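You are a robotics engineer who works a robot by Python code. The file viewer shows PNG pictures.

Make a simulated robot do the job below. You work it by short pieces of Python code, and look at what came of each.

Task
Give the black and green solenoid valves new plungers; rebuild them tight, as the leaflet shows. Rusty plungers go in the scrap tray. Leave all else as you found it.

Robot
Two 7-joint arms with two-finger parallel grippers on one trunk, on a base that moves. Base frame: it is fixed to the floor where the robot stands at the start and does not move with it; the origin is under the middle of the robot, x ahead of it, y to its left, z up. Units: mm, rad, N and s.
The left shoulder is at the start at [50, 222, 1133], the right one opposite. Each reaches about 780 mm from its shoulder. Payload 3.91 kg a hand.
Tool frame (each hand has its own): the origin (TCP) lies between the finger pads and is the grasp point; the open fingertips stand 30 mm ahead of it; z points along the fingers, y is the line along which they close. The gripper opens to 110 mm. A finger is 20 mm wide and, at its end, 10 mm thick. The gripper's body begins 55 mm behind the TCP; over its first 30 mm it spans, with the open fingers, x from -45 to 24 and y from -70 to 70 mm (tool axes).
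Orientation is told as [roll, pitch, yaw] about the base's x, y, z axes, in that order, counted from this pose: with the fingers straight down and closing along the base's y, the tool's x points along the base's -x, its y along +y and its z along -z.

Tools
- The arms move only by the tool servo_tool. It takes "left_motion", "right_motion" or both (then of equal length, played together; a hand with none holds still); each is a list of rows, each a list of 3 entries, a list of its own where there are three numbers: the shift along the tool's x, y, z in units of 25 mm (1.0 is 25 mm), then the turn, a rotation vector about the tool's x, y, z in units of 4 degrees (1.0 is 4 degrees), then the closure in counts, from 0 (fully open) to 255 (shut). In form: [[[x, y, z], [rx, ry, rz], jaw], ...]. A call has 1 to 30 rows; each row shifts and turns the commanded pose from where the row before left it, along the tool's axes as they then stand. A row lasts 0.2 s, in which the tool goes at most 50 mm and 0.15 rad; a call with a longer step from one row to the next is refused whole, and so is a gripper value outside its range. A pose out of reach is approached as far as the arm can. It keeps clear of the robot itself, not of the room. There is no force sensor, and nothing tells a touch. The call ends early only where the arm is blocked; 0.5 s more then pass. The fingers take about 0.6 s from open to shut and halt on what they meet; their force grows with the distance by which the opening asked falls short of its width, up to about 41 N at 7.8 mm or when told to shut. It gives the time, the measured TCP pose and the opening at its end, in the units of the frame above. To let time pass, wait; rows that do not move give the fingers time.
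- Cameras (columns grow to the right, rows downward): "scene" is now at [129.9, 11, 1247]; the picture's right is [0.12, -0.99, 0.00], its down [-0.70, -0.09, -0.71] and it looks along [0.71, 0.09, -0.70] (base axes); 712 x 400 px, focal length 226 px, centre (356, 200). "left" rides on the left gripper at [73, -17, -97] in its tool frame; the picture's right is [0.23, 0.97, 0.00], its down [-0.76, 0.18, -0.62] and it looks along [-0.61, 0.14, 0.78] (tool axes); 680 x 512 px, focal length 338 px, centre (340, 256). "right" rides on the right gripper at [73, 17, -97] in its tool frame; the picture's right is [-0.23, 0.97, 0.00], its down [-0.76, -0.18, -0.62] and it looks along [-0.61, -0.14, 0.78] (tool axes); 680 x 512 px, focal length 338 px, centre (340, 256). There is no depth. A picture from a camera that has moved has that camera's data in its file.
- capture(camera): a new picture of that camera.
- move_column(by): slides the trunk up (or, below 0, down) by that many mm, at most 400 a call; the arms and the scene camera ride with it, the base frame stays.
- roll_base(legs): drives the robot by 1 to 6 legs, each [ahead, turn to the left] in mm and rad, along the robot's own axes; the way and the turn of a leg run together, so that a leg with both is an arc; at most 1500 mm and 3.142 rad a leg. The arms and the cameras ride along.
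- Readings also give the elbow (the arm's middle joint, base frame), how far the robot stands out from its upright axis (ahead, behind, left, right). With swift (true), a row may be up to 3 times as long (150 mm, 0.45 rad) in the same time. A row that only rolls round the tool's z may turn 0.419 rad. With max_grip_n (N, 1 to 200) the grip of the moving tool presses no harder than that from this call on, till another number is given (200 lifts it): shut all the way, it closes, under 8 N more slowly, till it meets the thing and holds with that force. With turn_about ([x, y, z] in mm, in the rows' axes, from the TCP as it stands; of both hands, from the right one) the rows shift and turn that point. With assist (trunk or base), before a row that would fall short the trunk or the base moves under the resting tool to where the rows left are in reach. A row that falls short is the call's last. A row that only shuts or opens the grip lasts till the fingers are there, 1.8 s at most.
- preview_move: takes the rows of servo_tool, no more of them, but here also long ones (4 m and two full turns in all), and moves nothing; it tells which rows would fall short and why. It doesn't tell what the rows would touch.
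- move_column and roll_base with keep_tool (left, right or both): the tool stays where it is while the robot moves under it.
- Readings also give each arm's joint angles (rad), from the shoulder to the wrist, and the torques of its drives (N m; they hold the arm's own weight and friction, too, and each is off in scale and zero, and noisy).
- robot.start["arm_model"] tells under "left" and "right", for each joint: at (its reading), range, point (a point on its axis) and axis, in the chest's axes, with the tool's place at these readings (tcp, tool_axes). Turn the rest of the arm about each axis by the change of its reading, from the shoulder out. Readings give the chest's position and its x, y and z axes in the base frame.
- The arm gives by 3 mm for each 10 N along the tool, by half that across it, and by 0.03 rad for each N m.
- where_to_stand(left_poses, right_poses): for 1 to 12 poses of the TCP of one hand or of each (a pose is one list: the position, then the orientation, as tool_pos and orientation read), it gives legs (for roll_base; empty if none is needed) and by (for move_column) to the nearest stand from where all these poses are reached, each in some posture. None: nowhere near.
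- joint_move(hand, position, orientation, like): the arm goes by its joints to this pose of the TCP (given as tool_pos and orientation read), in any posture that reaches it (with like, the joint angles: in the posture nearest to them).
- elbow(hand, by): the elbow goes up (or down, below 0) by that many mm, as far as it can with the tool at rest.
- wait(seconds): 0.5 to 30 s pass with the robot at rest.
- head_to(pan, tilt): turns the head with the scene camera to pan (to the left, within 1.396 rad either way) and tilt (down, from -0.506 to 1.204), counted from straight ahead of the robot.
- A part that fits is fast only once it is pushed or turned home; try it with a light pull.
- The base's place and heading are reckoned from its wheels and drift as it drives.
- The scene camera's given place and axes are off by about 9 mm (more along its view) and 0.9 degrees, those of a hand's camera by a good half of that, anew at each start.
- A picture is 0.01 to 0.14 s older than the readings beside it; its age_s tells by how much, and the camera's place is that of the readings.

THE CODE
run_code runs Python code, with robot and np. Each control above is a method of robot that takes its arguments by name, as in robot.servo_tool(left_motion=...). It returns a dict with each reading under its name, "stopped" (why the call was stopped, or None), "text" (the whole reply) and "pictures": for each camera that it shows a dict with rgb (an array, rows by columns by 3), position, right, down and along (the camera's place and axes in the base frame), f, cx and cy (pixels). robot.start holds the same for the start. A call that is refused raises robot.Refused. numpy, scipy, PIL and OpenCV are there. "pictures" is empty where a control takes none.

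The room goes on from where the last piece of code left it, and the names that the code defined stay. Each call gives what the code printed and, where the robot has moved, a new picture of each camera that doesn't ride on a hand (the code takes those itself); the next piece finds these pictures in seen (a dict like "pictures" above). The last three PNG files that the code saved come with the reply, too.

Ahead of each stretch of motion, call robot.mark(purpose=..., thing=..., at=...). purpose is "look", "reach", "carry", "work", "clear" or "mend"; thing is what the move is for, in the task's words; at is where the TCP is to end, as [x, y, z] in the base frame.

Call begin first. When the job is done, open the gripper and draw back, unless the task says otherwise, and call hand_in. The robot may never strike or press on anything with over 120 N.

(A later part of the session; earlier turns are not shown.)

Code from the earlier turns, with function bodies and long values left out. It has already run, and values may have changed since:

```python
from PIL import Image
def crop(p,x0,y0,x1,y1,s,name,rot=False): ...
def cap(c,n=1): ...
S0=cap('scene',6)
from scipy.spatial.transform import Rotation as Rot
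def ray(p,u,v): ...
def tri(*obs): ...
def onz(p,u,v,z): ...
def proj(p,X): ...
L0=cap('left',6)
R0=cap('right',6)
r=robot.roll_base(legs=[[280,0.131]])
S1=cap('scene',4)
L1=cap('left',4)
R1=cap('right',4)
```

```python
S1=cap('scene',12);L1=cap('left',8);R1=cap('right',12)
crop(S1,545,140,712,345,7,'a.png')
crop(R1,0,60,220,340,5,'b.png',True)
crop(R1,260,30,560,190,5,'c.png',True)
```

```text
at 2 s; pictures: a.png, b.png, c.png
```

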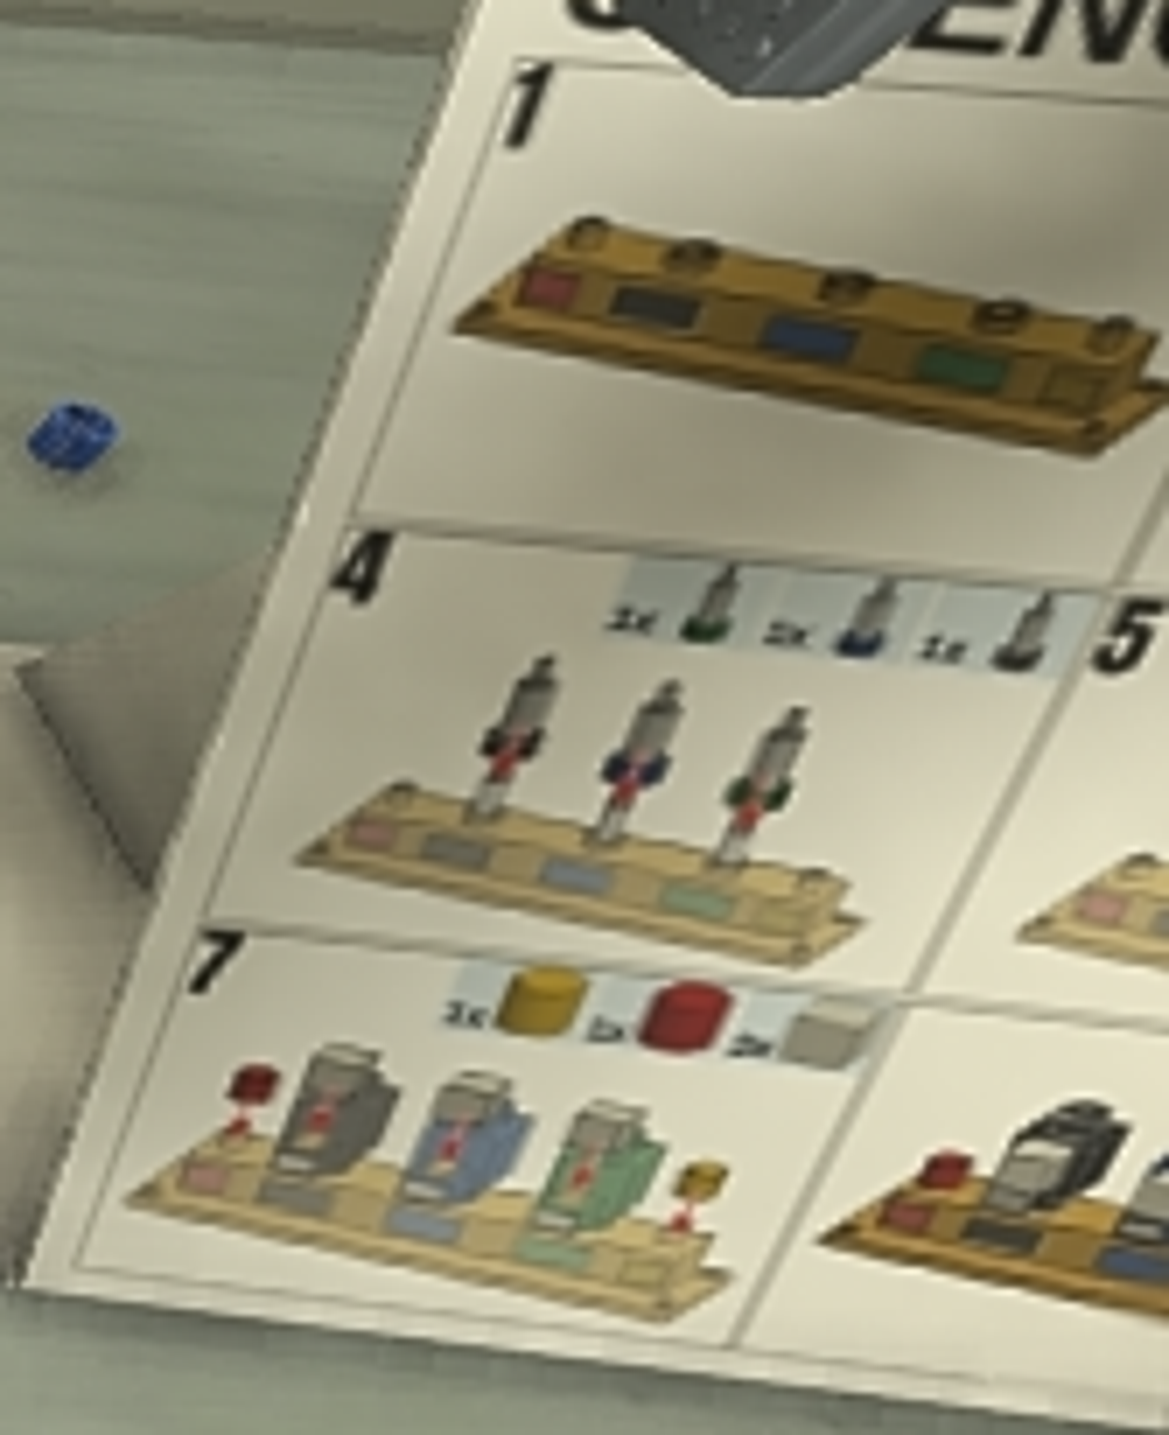

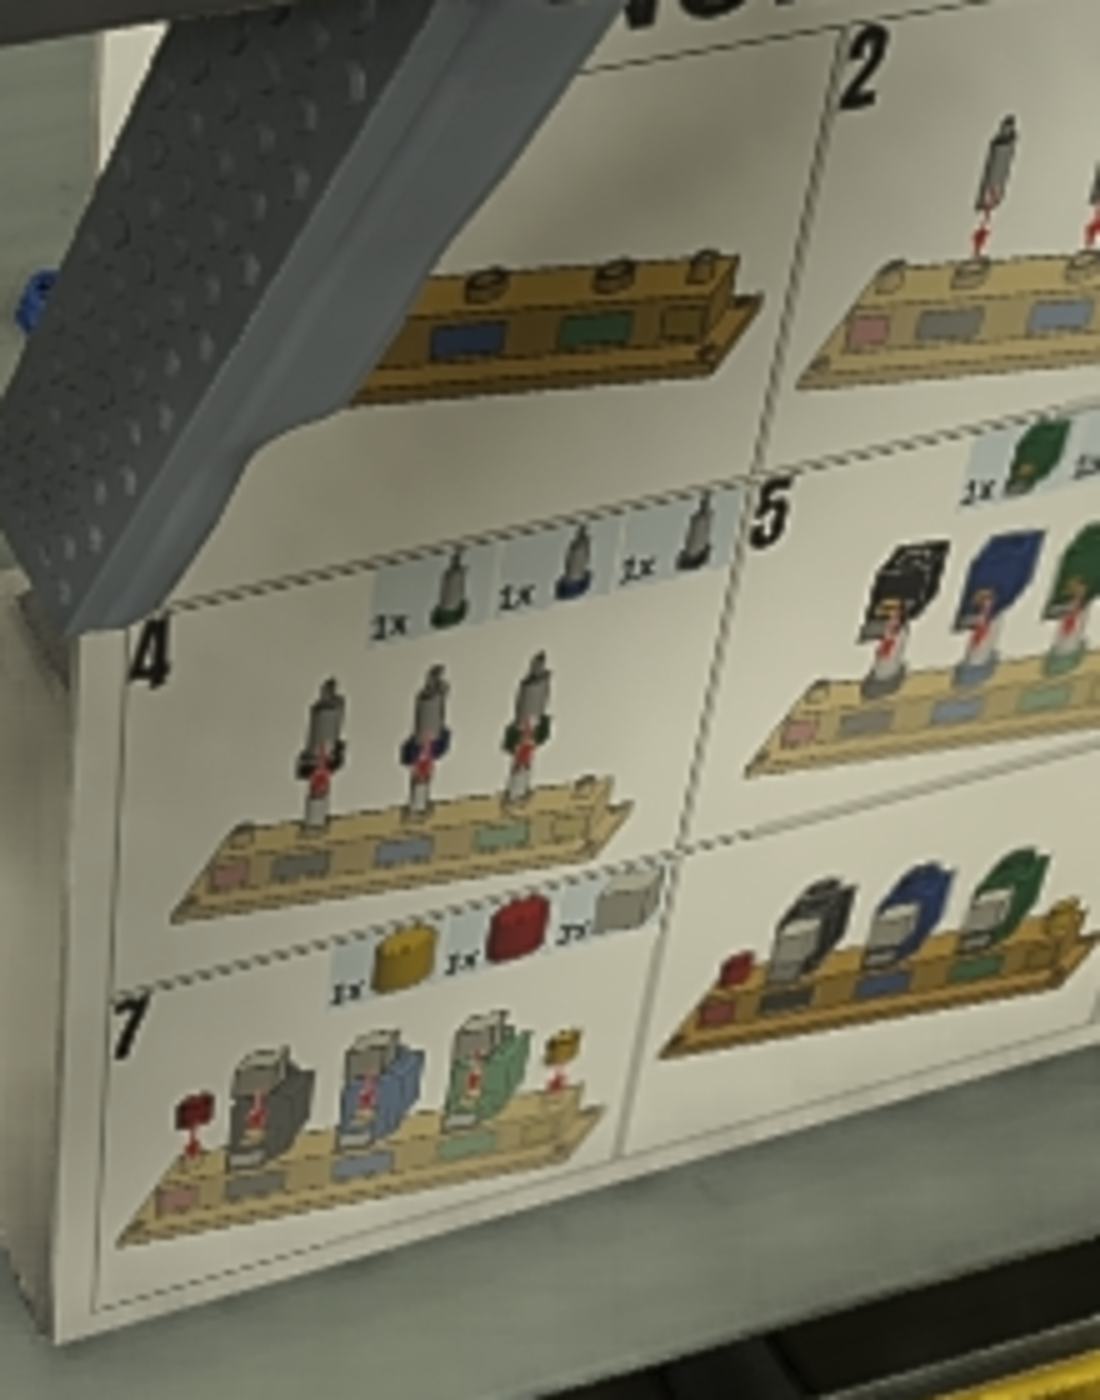

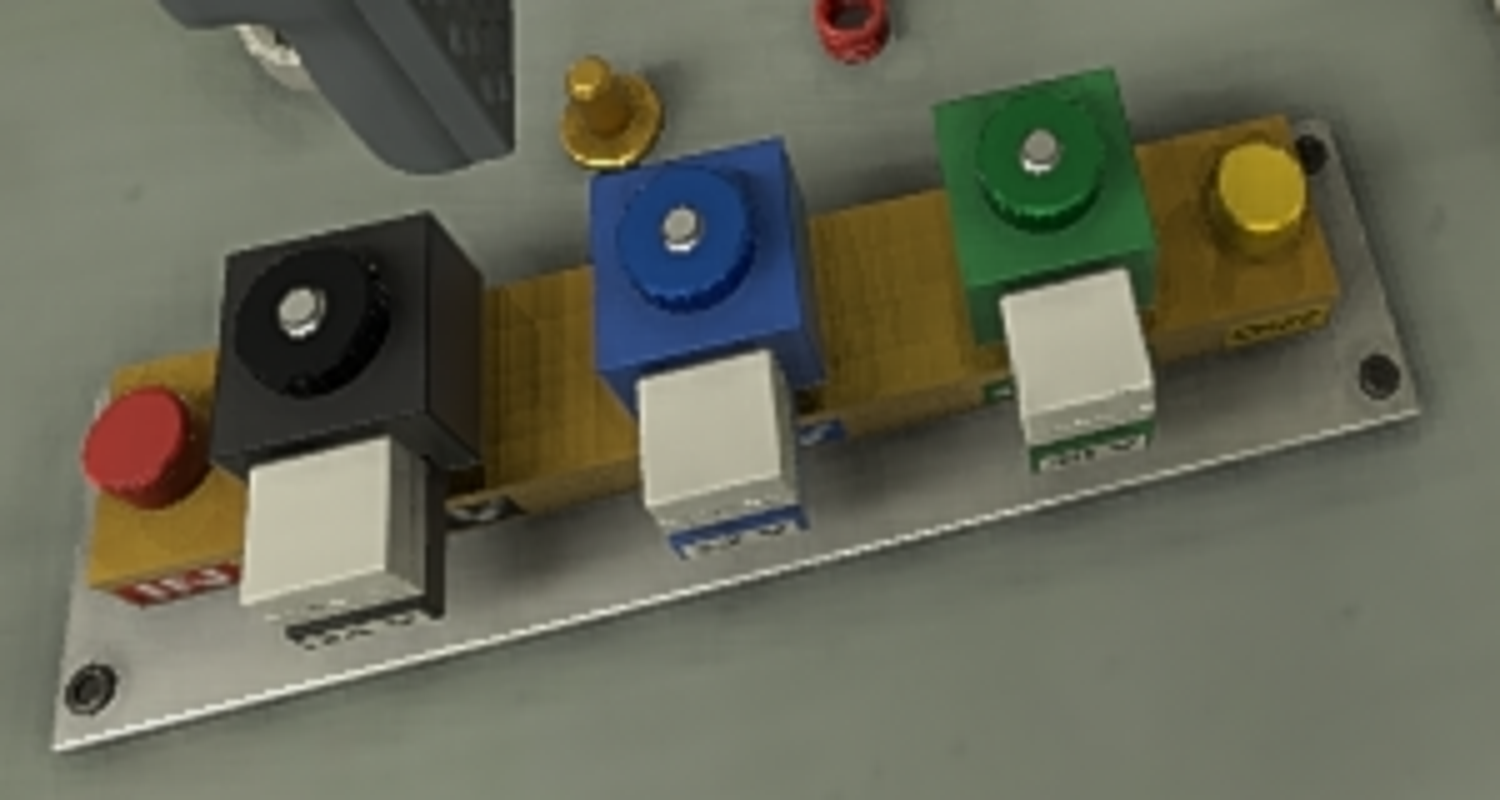

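```python
R0m=np.diag([-1.,1,-1])
def Rof(o): return Rot.from_euler('xyz',o).as_matrix()@R0m
def oof(R): return Rot.from_matrix(R@R0m).as_euler('xyz')
def rd():
    return robot.capture(camera='scene')
def rr(c,x,y,x1,y1,s): # pixel in a rotated crop -> picture pixel
    return (x1-x/s,y1-y/s)
def pxr(x,y,x1=560,y1=190,s=5): return (x1-x/s,y1-y/s)
obs={'black':[(S1,375.7,218.7),(R1,*pxr(300,309))],
     'blue':[(S1,419,223.5),(R1,*pxr(680,226))],
     'green':[(S1,464.6,228),(R1,*pxr(1040,148))],
     'scrFL':[(S1,332.3,259.3),(R1,*pxr(90,688))],
     'scrFR':[(S1,493,279.7),(R1,*pxr(1379,375))]}
for k,v in obs.items(): print(k,tri(*v))
print('RR',tri((R0,377.7,287.5),(R1,*pxr(1379,375))))
print('LR',tri((L0,221,185.5),(R1,*pxr(90,688))))
print('LR',tri((L0,4,234),(R1,*pxr(1040,148))))
a=onz(R1,*pxr(55,750),868);b=onz(R1,*pxr(1420,412),868);print(a,b,np.arctan2(b[0]-a[0],a[1]-b[1]))
r=robot.capture(camera='left');print(r.keys())
```

```text
black (array([662.  ,  71.17, 943.27]), [9.1, 9.1])
blue (array([672.55,  -2.67, 940.94]), [8.9, 8.9])
green (array([681.36, -77.63, 942.4 ]), [8.8, 8.8])
scrFL (array([615.64, 140.66, 854.16]), [10.2, 10.2])
scrFR (array([ 654.67, -156.32,  848.48]), [9.1, 9.1])
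RR (array([ 645.98, -161.19,  858.6 ]), [0.1, 0.1])
LR (array([606.35, 127.85, 855.44]), [3.6, 3.6])
LR (array([669.82, -85.64, 948.11]), [3.1, 3.1])
[596.57 127.93 868.  ] [ 634.48 -167.38  868.  ] 0.12767984092957313
dict_keys(['stopped', 'text', 'taken', 'pictures'])
at 2 s; pictures: none, as the robot has not moved
```

```python
TH=0.128
Rb=Rot.from_euler('z',TH).as_matrix()
def B(u,v,z): return Rb@np.array([u,v,z],float)
def toB(p): return Rb.T@np.array(p,float)
def Rt(yaw=0,pitch=0,roll=0): # degrees, bench frame; pitch>0 points the fingers forward
    return Rof([np.radians(roll),-np.radians(pitch),TH+np.radians(yaw)])
def jw(mm): return float(np.clip(255*(1-mm/110.),0,255))
cmd={'left':dict(p=np.array([687.7,323.2,1162.2]),R=Rof([0,-0.002,0.132]),j=0.),
     'right':dict(p=np.array([606.9,-90.7,1181.3]),R=Rof([0.001,-0.001,0.134]),j=0.)}
def plan(hand,wps,v=40,w=0.13,jaw=None,n=None,ease=True):
    # wps: list of (p,R); piecewise path with rounded speed; returns rows and end pose
    c=cmd[hand];ps=[c['p']]+[np.array(a[0],float) for a in wps];Rs=[c['R']]
    for a in wps: Rs.append(Rs[-1] if a[1] is None else a[1])
    T=[0]
    for i in range(len(wps)):
        vv=wps[i][2] if len(wps[i])>2 else v
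        T.append(T[-1]+max(np.linalg.norm(ps[i+1]-ps[i])/vv,Rot.from_matrix(Rs[i].T@Rs[i+1]).magnitude()/w,1e-6))
    if n is None: n=max(1,int(np.ceil(T[-1]+(1 if ease and T[-1]>1.5 else 0))))
    wt=np.ones(n)
    if ease and n>2: wt[0]=wt[-1]=0.5
    ts=np.cumsum(wt)/wt.sum()*T[-1]
    rows=[];p,R=ps[0],Rs[0];j0=c['j'];j1=j0 if jaw is None else jaw
    for k,t in enumerate(ts):
        i=min(np.searchsorted(T,t-1e-9)-1,len(wps)-1);i=max(i,0);s=min(1,(t-T[i])/(T[i+1]-T[i]))
        p2=ps[i]+s*(ps[i+1]-ps[i]);R2=Rs[i]@Rot.from_rotvec(s*Rot.from_matrix(Rs[i].T@Rs[i+1]).as_rotvec()).as_matrix()
        rows.append([(R.T@(p2-p)/25).tolist(),(np.degrees(Rot.from_matrix(R.T@R2).as_rotvec())/4).tolist(),float(j1)])
        p,R=p2,R2
    return rows,p,R,j1
last={}
def report(r,hand):
    c=cmd[hand];p=np.array(r[hand+'_tool_pos']);R=Rof(r[hand+'_orientation'])
    print(hand,'t',r['time'],'B',toB(p),'err',toB(p-c['p']),'rot err deg',np.degrees(Rb.T@Rot.from_matrix(R@c['R'].T).as_rotvec()),'open',r[hand+'_opening'],'stopped',r['stopped'])
    print('   q',r[hand+'_joint angles'],'tau',r[hand+'_joint torques'],'elbow',toB(r[hand+'_elbow']),'chest z',r['chest position'][2])
    last['r']=r
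def go(hand,wps,jaw=None,grip=None,**k):
    rows,p,R,j=plan(hand,wps,jaw=jaw,**k)
    kw={hand+'_motion':rows}
    if grip is not None: kw['max_grip_n']=grip
    r=robot.servo_tool(**kw)
    cmd[hand].update(p=p,R=R,j=j);report(r,hand);return r
def pv(hand,wps,**k):
    rows,p,R,j=plan(hand,wps,**k)
    r=robot.preview_move(**{hand+'_motion':rows});print(len(rows),r['text']);return r
for n,p in dict(black=[652,62,947],green=[670,-86,947],rack=[572,246,870]).items(): print(n,toB(p))
r=pv('right',[(B(500,-350,1090),Rt(50,25))]);print(r.keys())
r=pv('left',[(B(640,60,1080),Rt(0))])
```

```text
black [654.58 -21.74 947.  ]
green [ 653.54 -170.82  947.  ]
rack [598.72 170.97 870.  ]
9 right hand would fall short: row 8, 9 (row 8: joint 1, 6, 7 at its end (1 is at the shoulder); short by 10.0 mm and 0.035 rad; another posture of the arm reaches the last pose; with assist the robot looks for a place from which the rows are in reach)
dict_keys(['stopped', 'text', 'right hand would fall short', 'pictures'])
7 every row is in reach
at 2 s; pictures: scene
```

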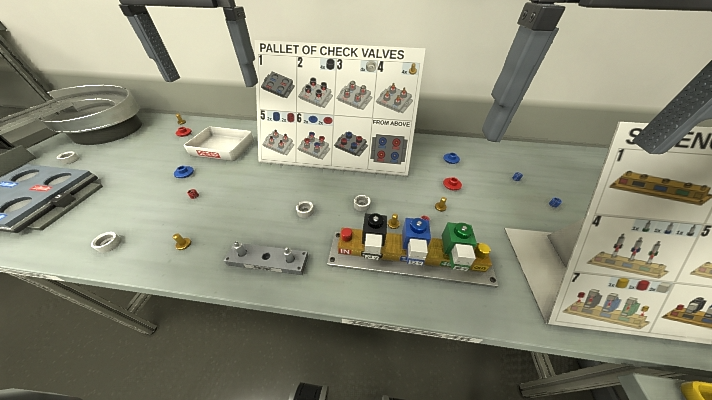

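```python
for p,y,t in [((510,-350,1090),40,25),((510,-360,1080),35,25),((520,-360,1080),40,20),((500,-380,1070),40,20),((520,-370,1060),45,25),((520,-370,1060),45,15)]:
    print(p,y,t,end=' ');pv('right',[(B(*p),Rt(y,t))])
AM=robot.start['arm_model']
def fk(hand,q,full=False):
    m=AM[hand];T=np.eye(4);pts=[]
    for i in range(7):
        a=np.array(m['axis'][i]);a/=np.linalg.norm(a);p=np.array(m['point'][i])
        pts.append(T[:3,:3]@p+T[:3,3])
        R=Rot.from_rotvec(a*(q[i]-m['at'][i])).as_matrix();M=np.eye(4);M[:3,:3]=R;M[:3,3]=p-R@p;T=T@M
    P=T[:3,:3]@np.array(m['tcp'])+T[:3,3];R=T[:3,:3]@np.array(m['tool_axes']).T
    return (P,R,pts) if full else (P,R)
print(fk('left',AM['left']['at']))
```

```text
(510, -350, 1090) 40 25 8 right hand would fall short: row 8 (row 8: joint 6, 7 at its end (1 is at the shoulder); short by 3.0 mm and 0.017 rad; another posture of the arm reaches the last pose; with assist the robot looks for a place from which the rows are in reach)
(510, -360, 1080) 35 25 7 every row is in reach
(520, -360, 1080) 40 20 7 right hand would fall short: row 7 (row 7: joint 7 at its end (1 is at the shoulder); short by 16.0 mm and 0.052 rad; another posture of the arm reaches the last pose; with assist the robot looks for a place from which the rows are in reach)
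(500, -380, 1070) 40 20 8 right hand would fall short: row 7, 8 (row 7: joint 6, 7 at its end (1 is at the shoulder); short by 6.0 mm and 0.017 rad; another posture of the arm reaches the last pose; with assist the robot looks for a place from which the rows are in reach)
(520, -370, 1060) 45 25 8 right hand would fall short: row 7, 8 (row 7: joint 7 at its end (1 is at the shoulder); short by 19.0 mm and 0.07 rad; another posture of the arm reaches the last pose; with assist the robot looks for a place from which the rows are in reach)
(520, -370, 1060) 45 15 8 right hand would fall short: row 7, 8 (row 7: joint 7 at its end (1 is at the shoulder); short by 18.0 mm and 0.052 rad; another posture of the arm reaches the last pose; with assist the robot looks for a place from which the rows are in reach)
(array([441.1, 249.3,  30.4]), array([[-1.,  0., -0.],
       [ 0.,  1.,  0.],
       [ 0.,  0., -1.]]))
at 2 s; pictures: scene
```

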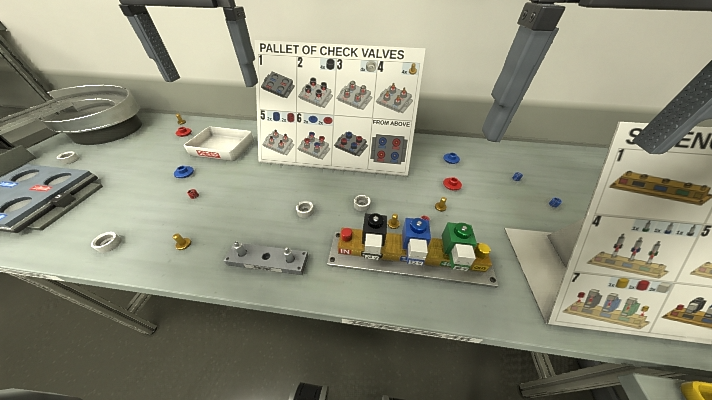

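```python
CH=np.array([282.3,18.5,1132.4]);RC=Rot.from_euler('z',0.1324).as_matrix()
def fkw(hand,q):
    P,R,pts=fk(hand,q,True);return RC@P+CH,RC@R,[RC@p+CH for p in pts]
def simik(hand,q,wps):
    q=np.array(q,float);rg=np.array(AM[hand]['range'])
    P0,Ra,_=fkw(hand,q)
    for pt,Rtg in wps:
        for s in np.linspace(0,1,25)[1:]:
            pg=P0+s*(pt-P0);Rg=Ra@Rot.from_rotvec(s*Rot.from_matrix(Ra.T@Rtg).as_rotvec()).as_matrix()
            for it in range(3):
                P,R,_=fkw(hand,q);e=np.r_[(pg-P)/300,Rot.from_matrix(Rg@R.T).as_rotvec()]
                J=np.zeros((6,7))
                for i in range(7):
                    d=np.zeros(7);d[i]=1e-4;P2,R2,_=fkw(hand,q+d);J[:,i]=np.r_[(P2-P)/300,Rot.from_matrix(R2@R.T).as_rotvec()]/1e-4
                W=np.diag(np.clip(np.minimum(q-rg[:,0],rg[:,1]-q)/0.3,0.02,1))
                q=np.clip(q+W@J.T@np.linalg.solve(J@W@J.T+1e-5*np.eye(6),e),rg[:,0],rg[:,1])
        P0,Ra,pts=fkw(hand,q)
        print('q',q,'err',np.linalg.norm(P0-pt).round(1),'elbow',toB(pts[3]),'wrist',toB(pts[5]))
    return q
simik('right',AM['right']['at'],[(B(510,-360,1080),Rt(35,25))])
simik('right',AM['right']['at'],[(B(520,-350,1100),Rt(35,30))])
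simik('left',AM['left']['at'],[(B(640,60,1080),Rt(0)),(B(654,-22,960),Rt(0)),(B(654,-171,960),Rt(0))])
CAM={'left':dict(t=np.array([73,-17,-97.]),R=np.array([[0.2293,0.9733,0],[-0.7615,0.1796,-0.6229],[-0.6063,0.1425,0.7824]]).T),
     'right':dict(t=np.array([73,17,-97.]),R=np.array([[-0.2293,0.9733,0],[-0.7615,-0.1796,-0.6229],[-0.6063,-0.1425,0.7824]]).T)}
def camat(hand,p,R):
    M=R@CAM[hand]['R'];return dict(position=p+R@CAM[hand]['t'],right=M[:,0],down=M[:,1],along=M[:,2],f=337.8,cx=340,cy=256)
for y,t in [(35,25),(35,30),(35,35)]:
    c=camat('right',B(520,-350,1100),Rt(y,t))
    print([proj(c,B(*x)) for x in [(654,-22,950),(654,-22,880),(654,-171,950),(654,-171,880)]])
    pv('right',[(B(520,-350,1100),Rt(y,t))])
```

```text
q [ 2.83  2.02 -1.89  2.46 -1.16  2.01 -3.  ] err 2.2 elbow [ 305.63 -516.27 1024.13] wrist [ 444.26 -406.13 1252.19]
q [ 2.76  1.97 -1.8   2.44 -1.12  1.91 -3.  ] err 0.1 elbow [ 302.61 -521.95 1040.89] wrist [ 442.29 -404.45 1264.6 ]
q [ 2.15  0.52 -1.75  1.92  2.08 -1.52  1.34] err 0.0 elbow [ 557.68  336.59 1275.12] wrist [ 639.99   59.92 1270.  ]
q [ 1.92  0.22 -1.88  1.8   1.86 -1.28  1.48] err 0.0 elbow [ 609.93  252.42 1227.81] wrist [ 653.99  -22.08 1150.  ]
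q [ 1.84 -0.27 -1.82  1.27  1.93 -1.36  1.46] err 0.0 elbow [ 604.35  108.14 1204.01] wrist [ 653.99 -171.08 1150.  ]
[array([526.04, 222.64]), array([508.12, 179.1 ]), array([429.8, 204. ]), array([416.93, 155.64])]
7 every row is in reach
[array([522.17, 199.82]), array([505.56, 154.79]), array([426.52, 183.13]), array([413.74, 132.19])]
8 every row is in reach
[array([519.09, 176.62]), array([503.72, 129.58]), array([423.42, 161.73]), array([410.66, 107.6 ])]
8 every row is in reach
at 2 s; pictures: scene
```

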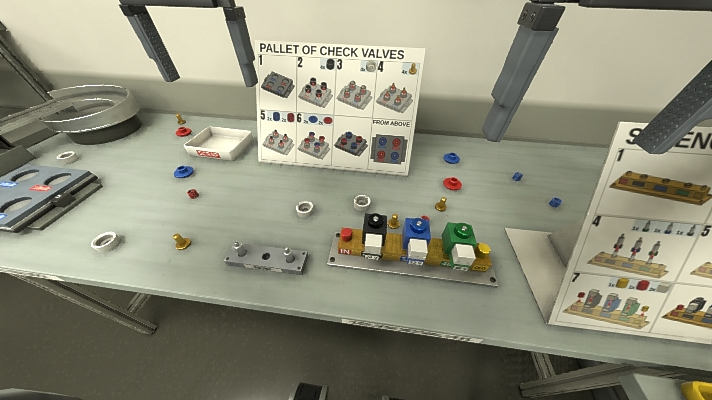

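```python
from PIL import ImageDraw
def view(p,x0,y0,x1,y1,s,name,pts=(),lines=(),gain=1,grid=10,gamma=1,rot=False):
    a=np.clip(255*(np.clip(p['rgb']*gain,0,255)/255.)**gamma,0,255).astype(np.uint8)
    im=Image.fromarray(a).crop((x0,y0,x1,y1));im=im.resize((im.width*s,im.height*s),Image.BICUBIC)
    if rot: im=im.rotate(180)
    f=(lambda u,v:((x1-u)*s,(y1-v)*s)) if rot else (lambda u,v:((u-x0)*s,(v-y0)*s))
    d=ImageDraw.Draw(im)
    if grid:
        for u in range((x0//grid+1)*grid,x1,grid):
            x=f(u,0)[0];d.line([(x,0),(x,8)],fill=(255,255,0));d.text((x+2,8),str(u),fill=(255,255,0))
        for v in range((y0//grid+1)*grid,y1,grid):
            y=f(0,v)[1];d.line([(0,y),(8,y)],fill=(255,255,0));d.text((10,y-5),str(v),fill=(255,255,0))
    for q in pts:
        x,y=f(*q);d.line([(x-4,y),(x+4,y)],fill=(255,0,255));d.line([(x,y-4),(x,y+4)],fill=(255,0,255))
    for l in lines: d.line([f(*q) for q in l],fill=(255,0,255))
    im.save(name);return im
c=camat('left',np.zeros(3),np.eye(3))
ln=[[proj(c,x) for x in [(10,s*55,-40),(10,s*55,30),(-10,s*55,30),(-10,s*55,-40)]] for s in (1,-1)]
print(ln)
view(L0,110,130,230,290,8,'a.png',lines=ln,gamma=0.7)
view(L0,440,190,580,350,8,'b.png',lines=ln,gamma=0.7)
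```

```text
[[array([541.95, 348.21]), array([467.13, 214.4 ]), array([447.81, 249.72]), array([503.94, 386.49])], [array([115.47, 280.64]), array([208.53, 158.97]), array([208.84, 202.78]), array([128.58, 334.78])]]
at 2 s; pictures: a.png, b.png
```

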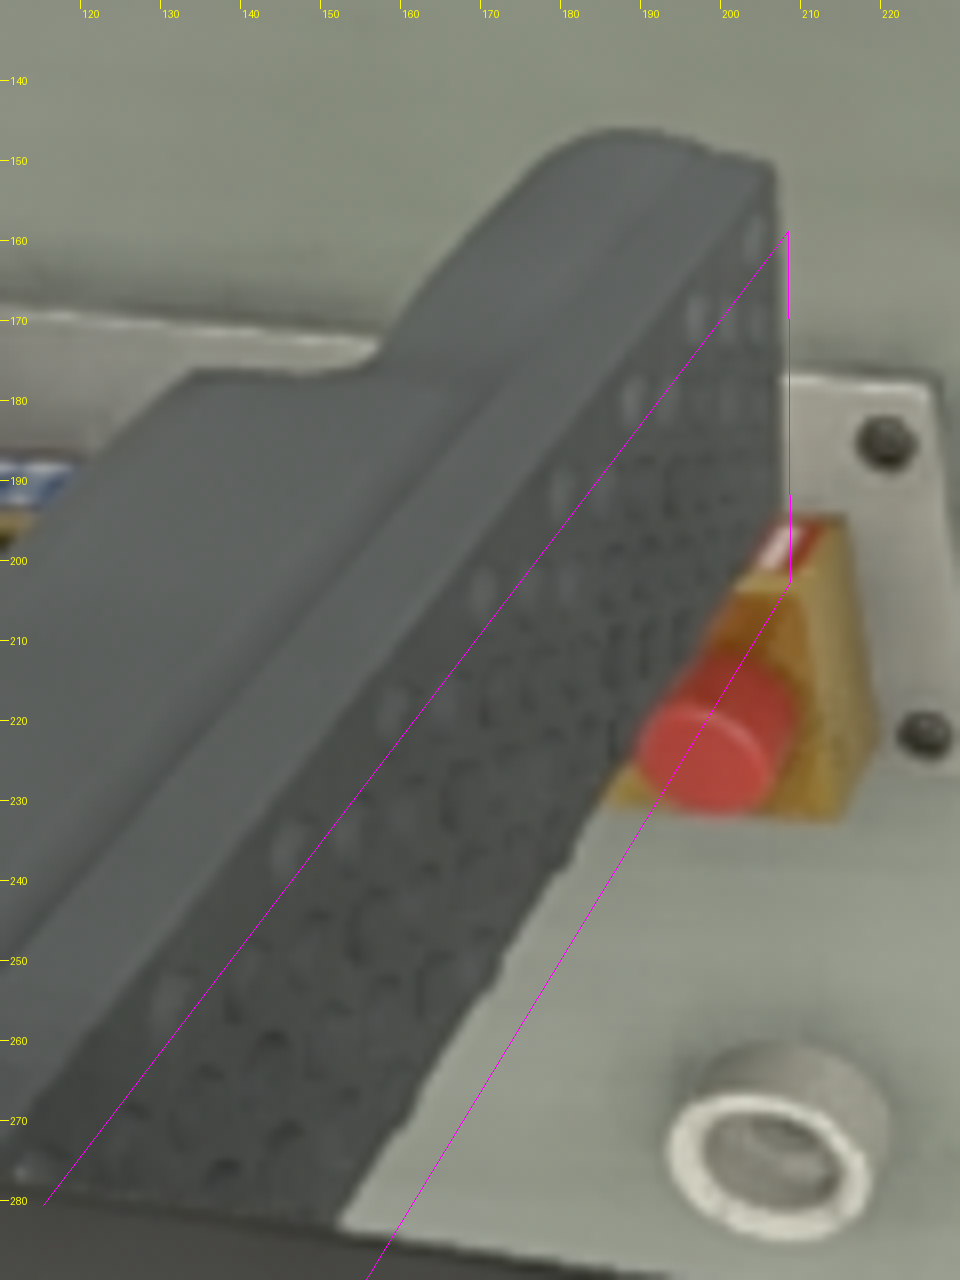

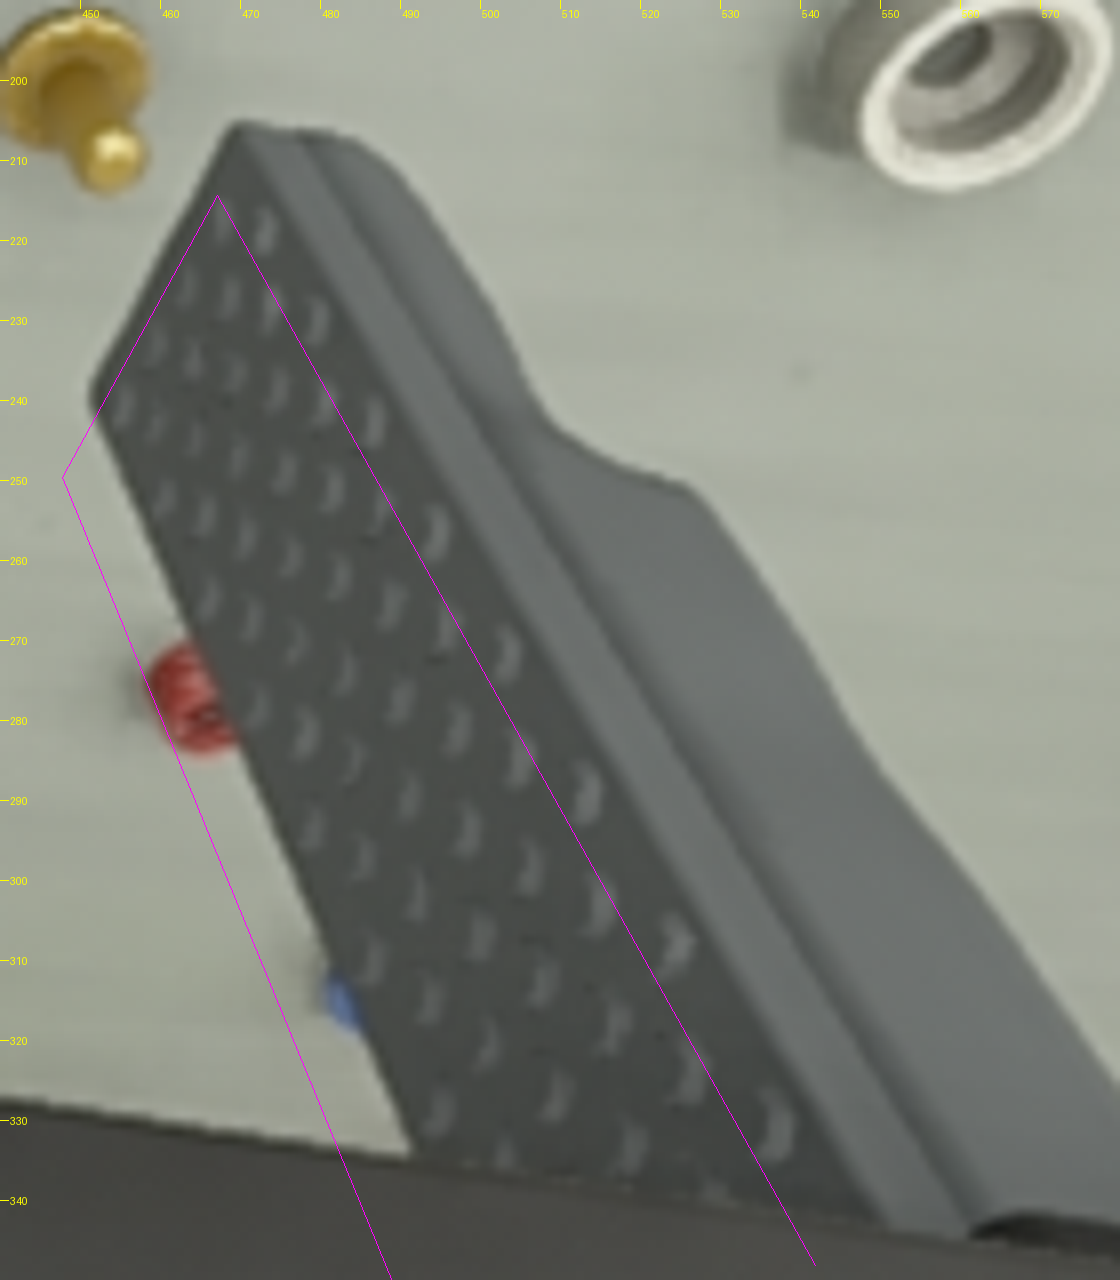

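```python
pv('right',[(B(530,-345,1105),Rt(35,40))])
nl=10
rl,pl,Rl,jl=plan('left',[(B(640,70,1070),Rt(0))],n=nl)
rr_,pr,Rr,jr=plan('right',[(B(530,-345,1105),Rt(35,40))],n=nl)
pre=robot.preview_move(left_motion=rl,right_motion=rr_);print(pre['text'])
if 'every row' in pre['text']:
    robot.mark(purpose="reach",thing="nut of the black valve",at=pl.tolist())
    r=robot.servo_tool(left_motion=rl,right_motion=rr_)
    cmd['left'].update(p=pl,R=Rl);cmd['right'].update(p=pr,R=Rr)
    report(r,'left');report(r,'right');print(r['pictures'].keys())
    views=[]
    def shot(n=6):
        p=cap('left',n);p['cmd']=(cmd['left']['p'].copy(),cmd['left']['R'].copy());r=last['r']
        p['tp']=np.array(r['left_tool_pos']);p['tR']=Rof(r['left_orientation']);p['open']=r['left_opening'];p['q']=r['left_joint angles'];views.append(p);print('view',len(views)-1);return p
    V=shot();R2=cap('right',6)
    view(V,0,0,680,360,2,'a.png',grid=50);view(R2,0,0,680,360,2,'b.png',grid=50,rot=True)
```

```text
9 every row is in reach
right hand would fall short: row 10 (row 10: joint 4, 7 at its end (1 is at the shoulder); short by 5.0 mm and 0.017 rad; another posture of the arm reaches the last pose; with assist the robot looks for a place from which the rows are in reach)
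at 2 s; pictures: scene
```

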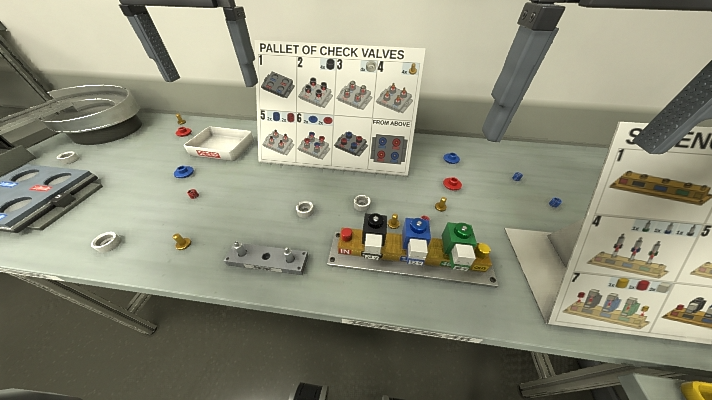

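```python
nl=10
rl,pl,Rl,jl=plan('left',[(B(640,70,1070),Rt(0))],n=nl)
rr_,pr,Rr,jr=plan('right',[(B(540,-350,1110),Rt(32,38))],n=nl)
pre=robot.preview_move(left_motion=rl,right_motion=rr_);print(pre['text'])
views=[]
def shot(n=6):
    p=cap('left',n);p['cmd']=(cmd['left']['p'].copy(),cmd['left']['R'].copy());r=last['r']
    p['tp']=np.array(r['left_tool_pos']);p['tR']=Rof(r['left_orientation']);p['open']=r['left_opening'];p['q']=r['left_joint angles'];views.append(p);print('view',len(views)-1);return p
if 'every row' in pre['text']:
    robot.mark(purpose="reach",thing="nut of the black valve",at=pl.tolist())
    r=robot.servo_tool(left_motion=rl,right_motion=rr_)
    cmd['left'].update(p=pl,R=Rl);cmd['right'].update(p=pr,R=Rr)
    report(r,'left');report(r,'right');print(r['pictures'].keys())
    V=shot();R2=cap('right',6)
    view(V,0,0,680,360,2,'a.png',grid=50);view(R2,0,0,680,360,2,'b.png',grid=50,rot=True)
```

```text
every row is in reach
left t 5.7 B [ 638.67   70.05 1071.3 ] err [-1.33  0.05  1.3 ] rot err deg [ 0.   -0.11  0.23] open 110.1 stopped None
   q [2.143, 0.553, -1.77, 1.962, 2.059, -1.501, 1.342] tau [10.97, 1.02, 5.93, -3.57, -0.04, 0.0, -0.04] elbow [ 554.63  344.62 1272.2 ] chest z 1132.9
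right t 5.7 B [ 539.81 -348.66 1111.1 ] err [-0.19  1.34  1.1 ] rot err deg [-0.15 -0.01  0.09] open 110.1 stopped None
   q [2.805, 2.004, -1.831, 2.44, -1.182, 1.815, -3.011] tau [1.72, -8.93, 2.14, -1.92, -0.11, -0.5, 0.03] elbow [ 305.09 -517.88 1029.5 ] chest z 1132.9
dict_keys([])
view 0
at 6 s; pictures: scene, a.png, b.png
```

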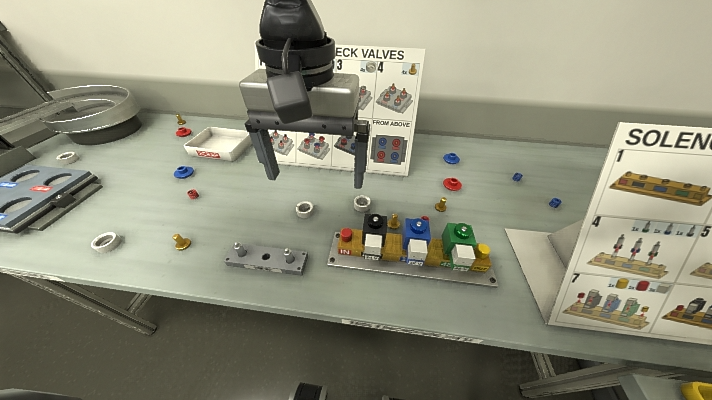

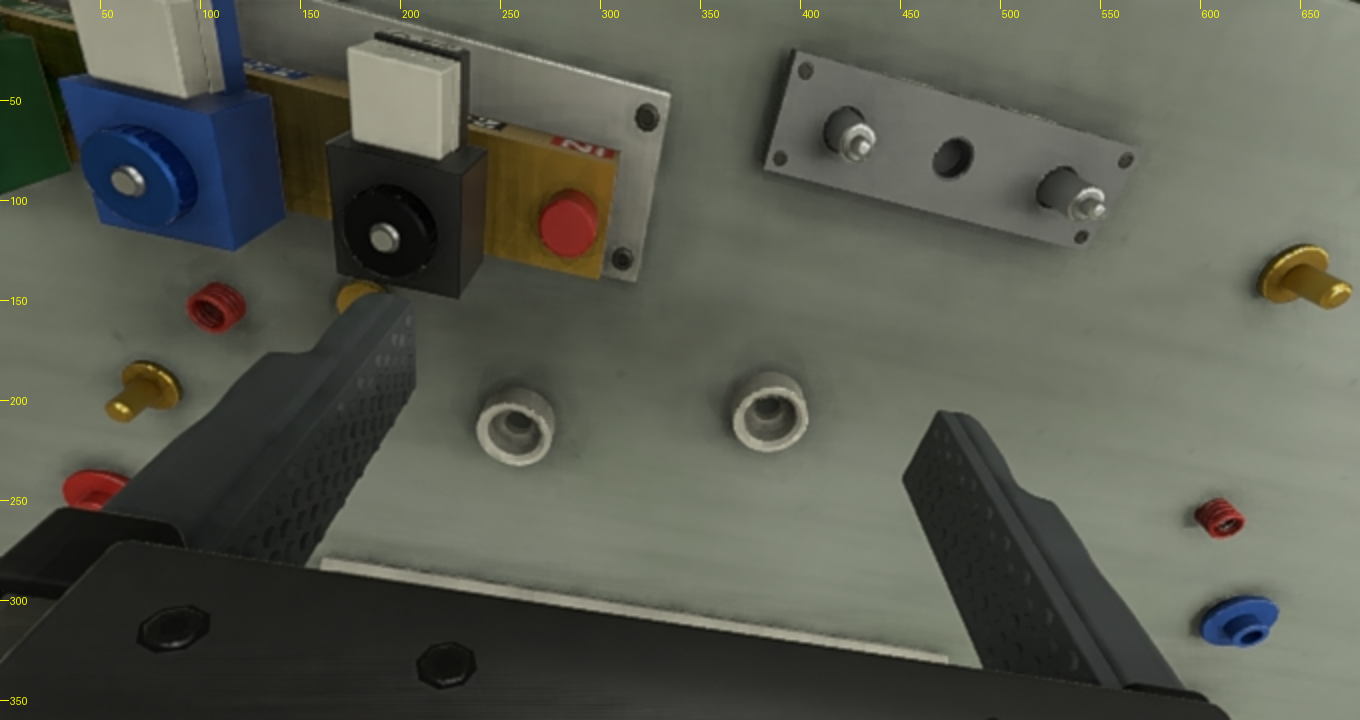

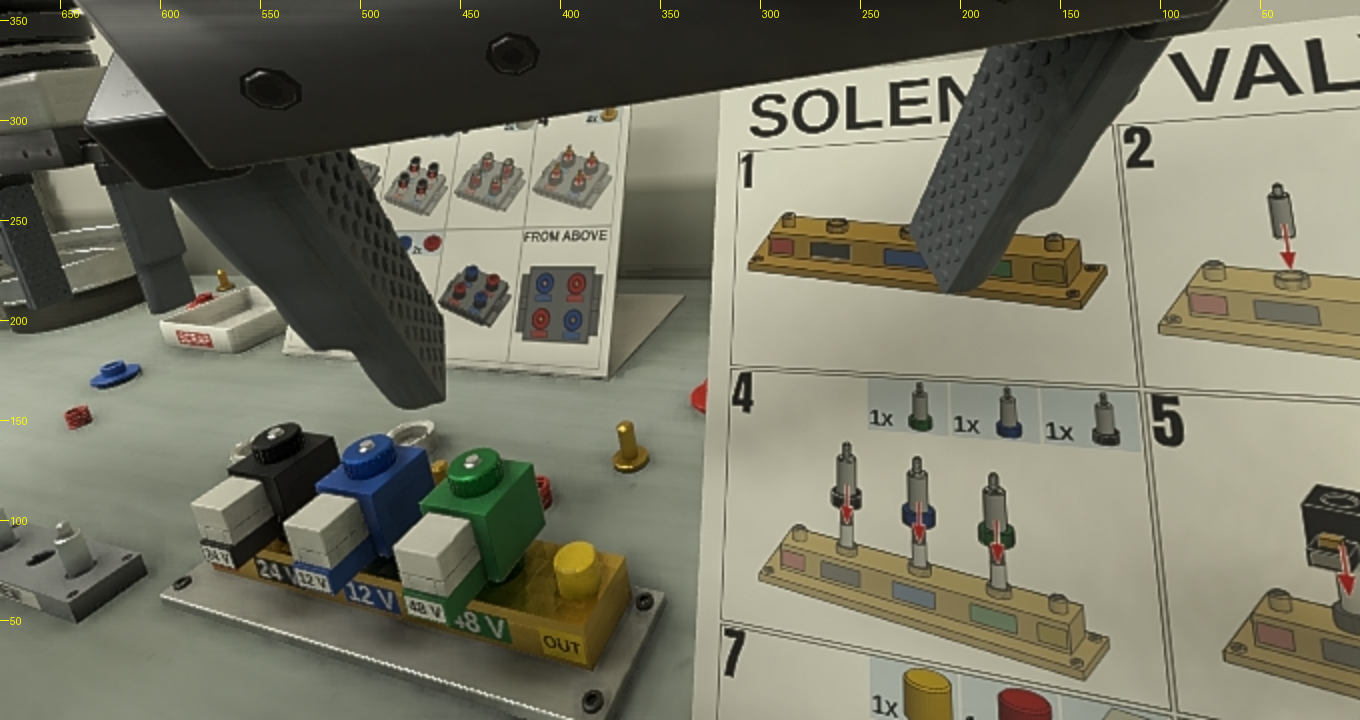

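```python
R2=cap('right',10);V=views[0]
view(R2,330,0,620,160,5,'a.png',grid=20,rot=True,gamma=0.8)
view(R2,0,0,320,250,4,'b.png',grid=50,rot=True)
view(V,20,0,340,160,4,'c.png',grid=20,gamma=0.7)
```

```text
at 6 s; pictures: a.png, b.png, c.png
```

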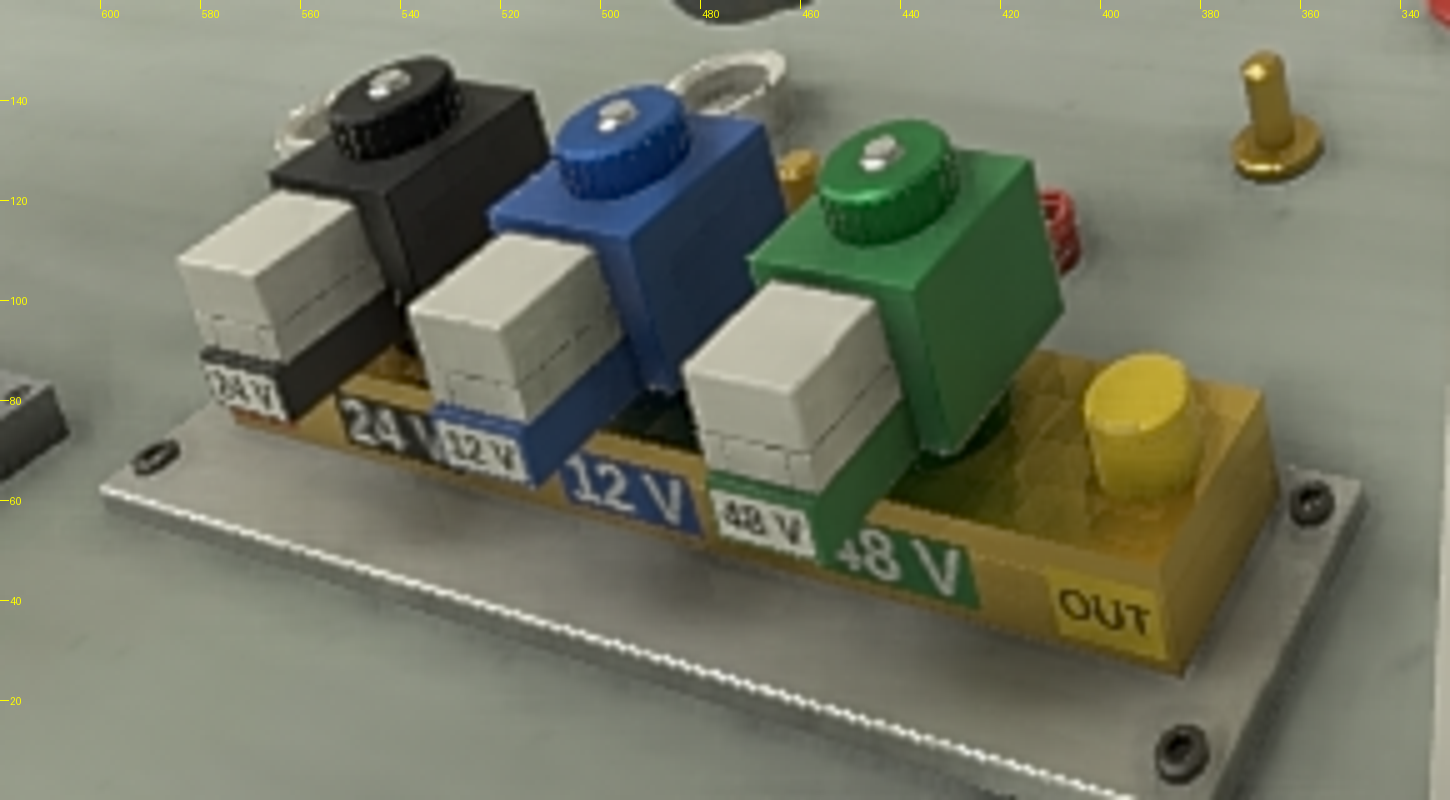

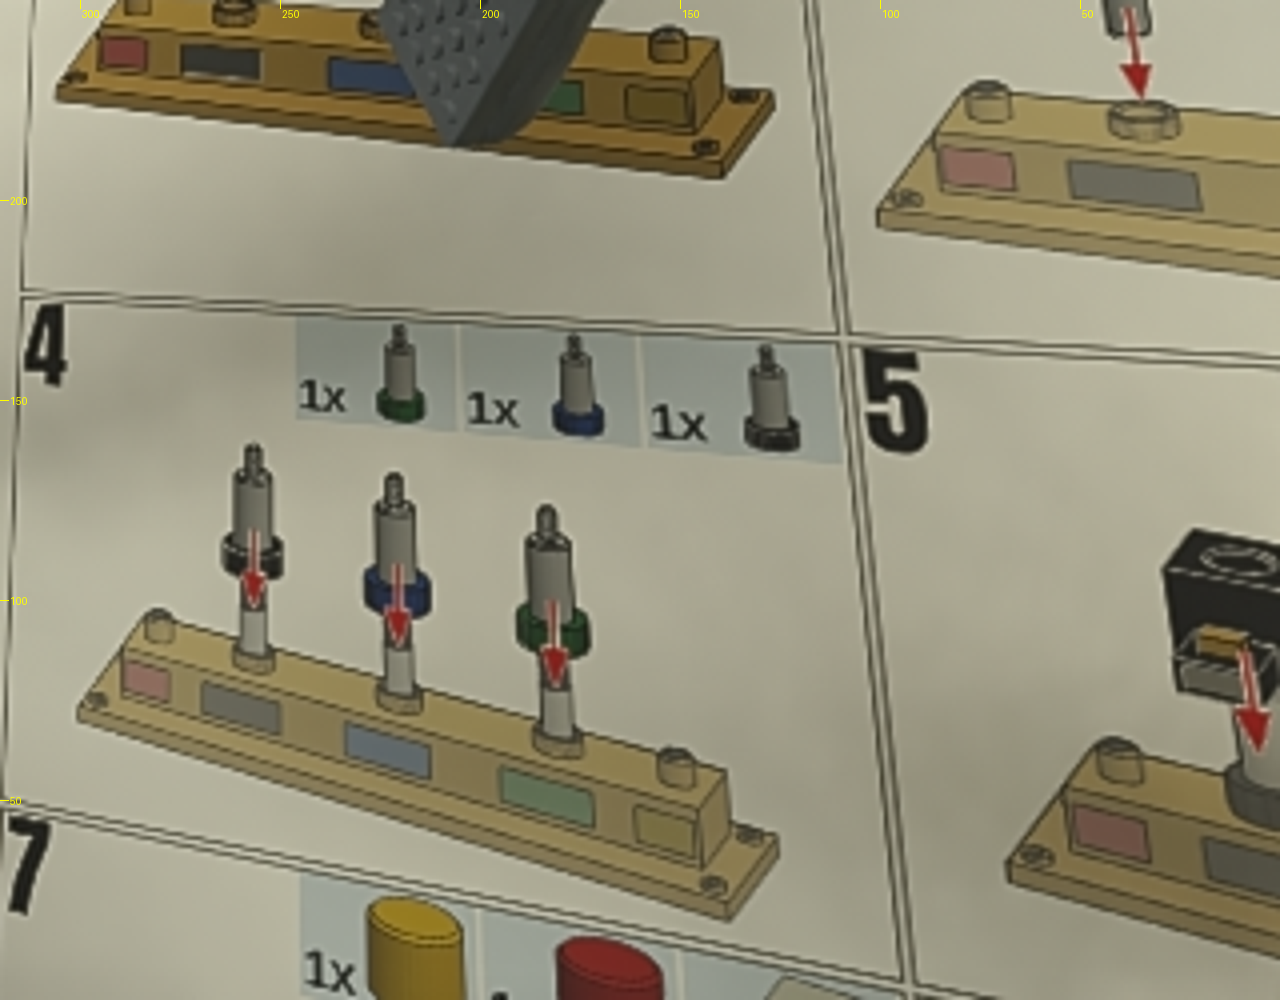

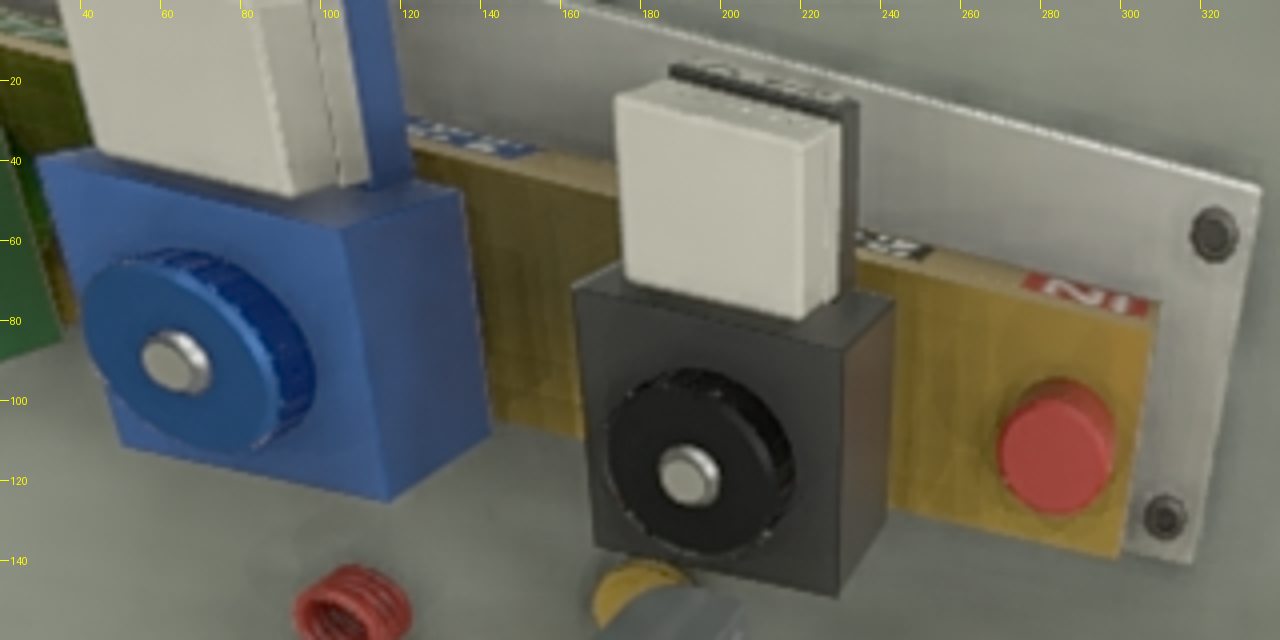

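```python
from scipy.optimize import least_squares
from scipy import ndimage as ndi
def edgepts(p,a,b,n=20,w=3,pol=0,ch=None):
    g=p['rgb'].mean(2) if ch is None else p['rgb']@np.array(ch,float)
    a=np.array(a,float);b=np.array(b,float);t=(b-a)/np.linalg.norm(b-a);nn=np.array([-t[1],t[0]]);out=[]
    s=np.arange(-w,w+0.01,0.1)
    for k in np.linspace(0.08,0.92,n):
        c=a+k*(b-a);prof=0
        for dt in (-1,0,1):
            q=c+dt*t+s[:,None]*nn;prof=prof+ndi.map_coordinates(g,[q[:,1]-0.5,q[:,0]-0.5],order=1)
        d=ndi.gaussian_filter1d(prof,5,order=1,mode='nearest');d=np.abs(d) if pol==0 else d*pol
        out.append(c+s[np.argmax(d)]*nn)
    return np.array(out)
def fitline(P):
    m=P.mean(0);u,s,vt=np.linalg.svd(P-m);r=(P-m)@vt[1];k=np.abs(r)<max(0.3,2*np.median(np.abs(r)));P=P[k];m=P.mean(0);u,s,vt=np.linalg.svd(P-m);t=(P-m)@vt[0]
    return m+t.min()*vt[0],m+t.max()*vt[0],((P-m)@vt[1]).std()
FE={}
for nm,(im,a,b) in {'-near':(L1,(206,151),(113,270)),'-tip':(L1,(206.8,152),(207.7,193)),'-far':(L1,(207,195),(153,282)),
                    '+near':(L1,(470,206),(550,342)),'+tip':(L1,(469,205),(451,239)),'+far':(L1,(451,241),(491,333))}.items():
    cands=[fitline(edgepts(im,a,b)) for im in (L0,L1,V)]
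    print(nm,[(c[0],c[1],round(c[2],2)) for c in cands]);FE[nm]=min(cands,key=lambda c:c[2])[:2]
def camof(x,p=np.zeros(3),R=np.eye(3),hand='left'):
    Rc=Rot.from_rotvec(x[3:6]).as_matrix()@Rot.from_matrix(CAM[hand]['R']).as_matrix();M=R@Rc
    return dict(position=p+R@(CAM[hand]['t']+x[:3]),right=M[:,0],down=M[:,1],along=M[:,2],f=337.8,cx=340,cy=256)
def ldist(c,A,Bq,q):
    a=proj(c,A);b=proj(c,Bq);t=(b-a)/np.linalg.norm(b-a);return (q[0]-a[0])*t[1]-(q[1]-a[1])*t[0]
def fres(x,w,o,zt):
    c=camof(x);r=[]
    for s,nm in ((-1,'-'),(1,'+')):
        for e,(A,Bq) in dict(near=((w,s*o,30),(w,s*o,-30)),far=((-w,s*o,30),(-w,s*o,-30)),tip=((w,s*o,zt),(-w,s*o,zt))).items():
            r+=[ldist(c,A,Bq,q) for q in FE[nm+e]]
    return np.array(r)
sol=least_squares(lambda x:np.r_[fres(x,x[6],x[7],x[8])/0.3,x[:3]/3,x[3:6]/0.005,(x[6]-10)/0.5,(x[7]-55)/0.3,(x[8]-30)/0.5],np.r_[np.zeros(6),10,55,30])
xc=sol.x;print(xc[:3],np.degrees(xc[3:6]),xc[6:],fres(xc,*xc[6:]))
print(np.sqrt(np.diag(np.linalg.inv(sol.jac.T@sol.jac))))
Vc=camof(xc,*V['cmd']);L0c=camof(xc,np.array([440.6,248.6,1162.4]),Rof([0,0,-0.001]))
for z in [940,945,950,955]: print(toB(onz(Vc,192,119,z)),toB(onz(Vc,63,90.7,z)))
```

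```text
-near [(array([190.71, 171.34]), array([120.24, 260.33]), np.float64(0.1)), (array([174.32, 192.42]), array([120.29, 260.37]), np.float64(0.06)), (array([197.97, 160.07]), array([120.47, 260.5 ]), np.float64(0.38))]
-tip [(array([207.58, 157.08]), array([208.02, 189.71]), np.float64(0.08)), (array([207.58, 157.08]), array([208.11, 189.71]), np.float64(0.06)), (array([208.47, 189.69]), array([206.61, 155.3 ]), np.float64(0.63))]
-far [(array([202.8 , 202.04]), array([157.4 , 275.09]), np.float64(0.25)), (array([202.76, 202.01]), array([159.9 , 271.31]), np.float64(0.29)), (array([202.78, 202.02]), array([157.28, 275.02]), np.float64(0.17))]
+near [(array([476.52, 216.81]), array([543.55, 331.15]), np.float64(0.11)), (array([476.56, 216.79]), array([543.67, 331.08]), np.float64(0.07)), (array([476.68, 216.72]), array([543.82, 330.99]), np.float64(0.11))]
+tip [(array([467.55, 207.72]), array([452.33, 236.22]), np.float64(0.08)), (array([467.56, 207.72]), array([453.1 , 234.71]), np.float64(0.09)), (array([467.54, 207.71]), array([452.34, 236.22]), np.float64(0.08))]
+far [(array([454.47, 248.24]), array([487.83, 325.63]), np.float64(0.09)), (array([454.56, 248.2 ]), array([487.88, 325.6 ]), np.float64(0.08)), (array([454.45, 248.25]), array([487.95, 325.58]), np.float64(0.06))]
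[-3.18  0.51 -0.76] [-0.24 -0.31  0.42] [ 9.58 55.05 30.02] [ 0.26 -0.05 -0.01 -0.04 -0.06 -0.14  0.21 -0.03  0.13 -0.09 -0.08 -0.05]
[0.42 0.36 0.84 0.   0.   0.   0.08 0.29 0.49]
[658.48 -24.7  940.  ] [ 658.58 -101.81  940.  ]
[656.54 -22.98 945.  ] [656.64 -98.4  945.  ]
[654.6  -21.27 950.  ] [654.7  -94.99 950.  ]
[652.66 -19.55 955.  ] [652.76 -91.58 955.  ]
at 6 s; pictures: none, as the robot has not moved
```

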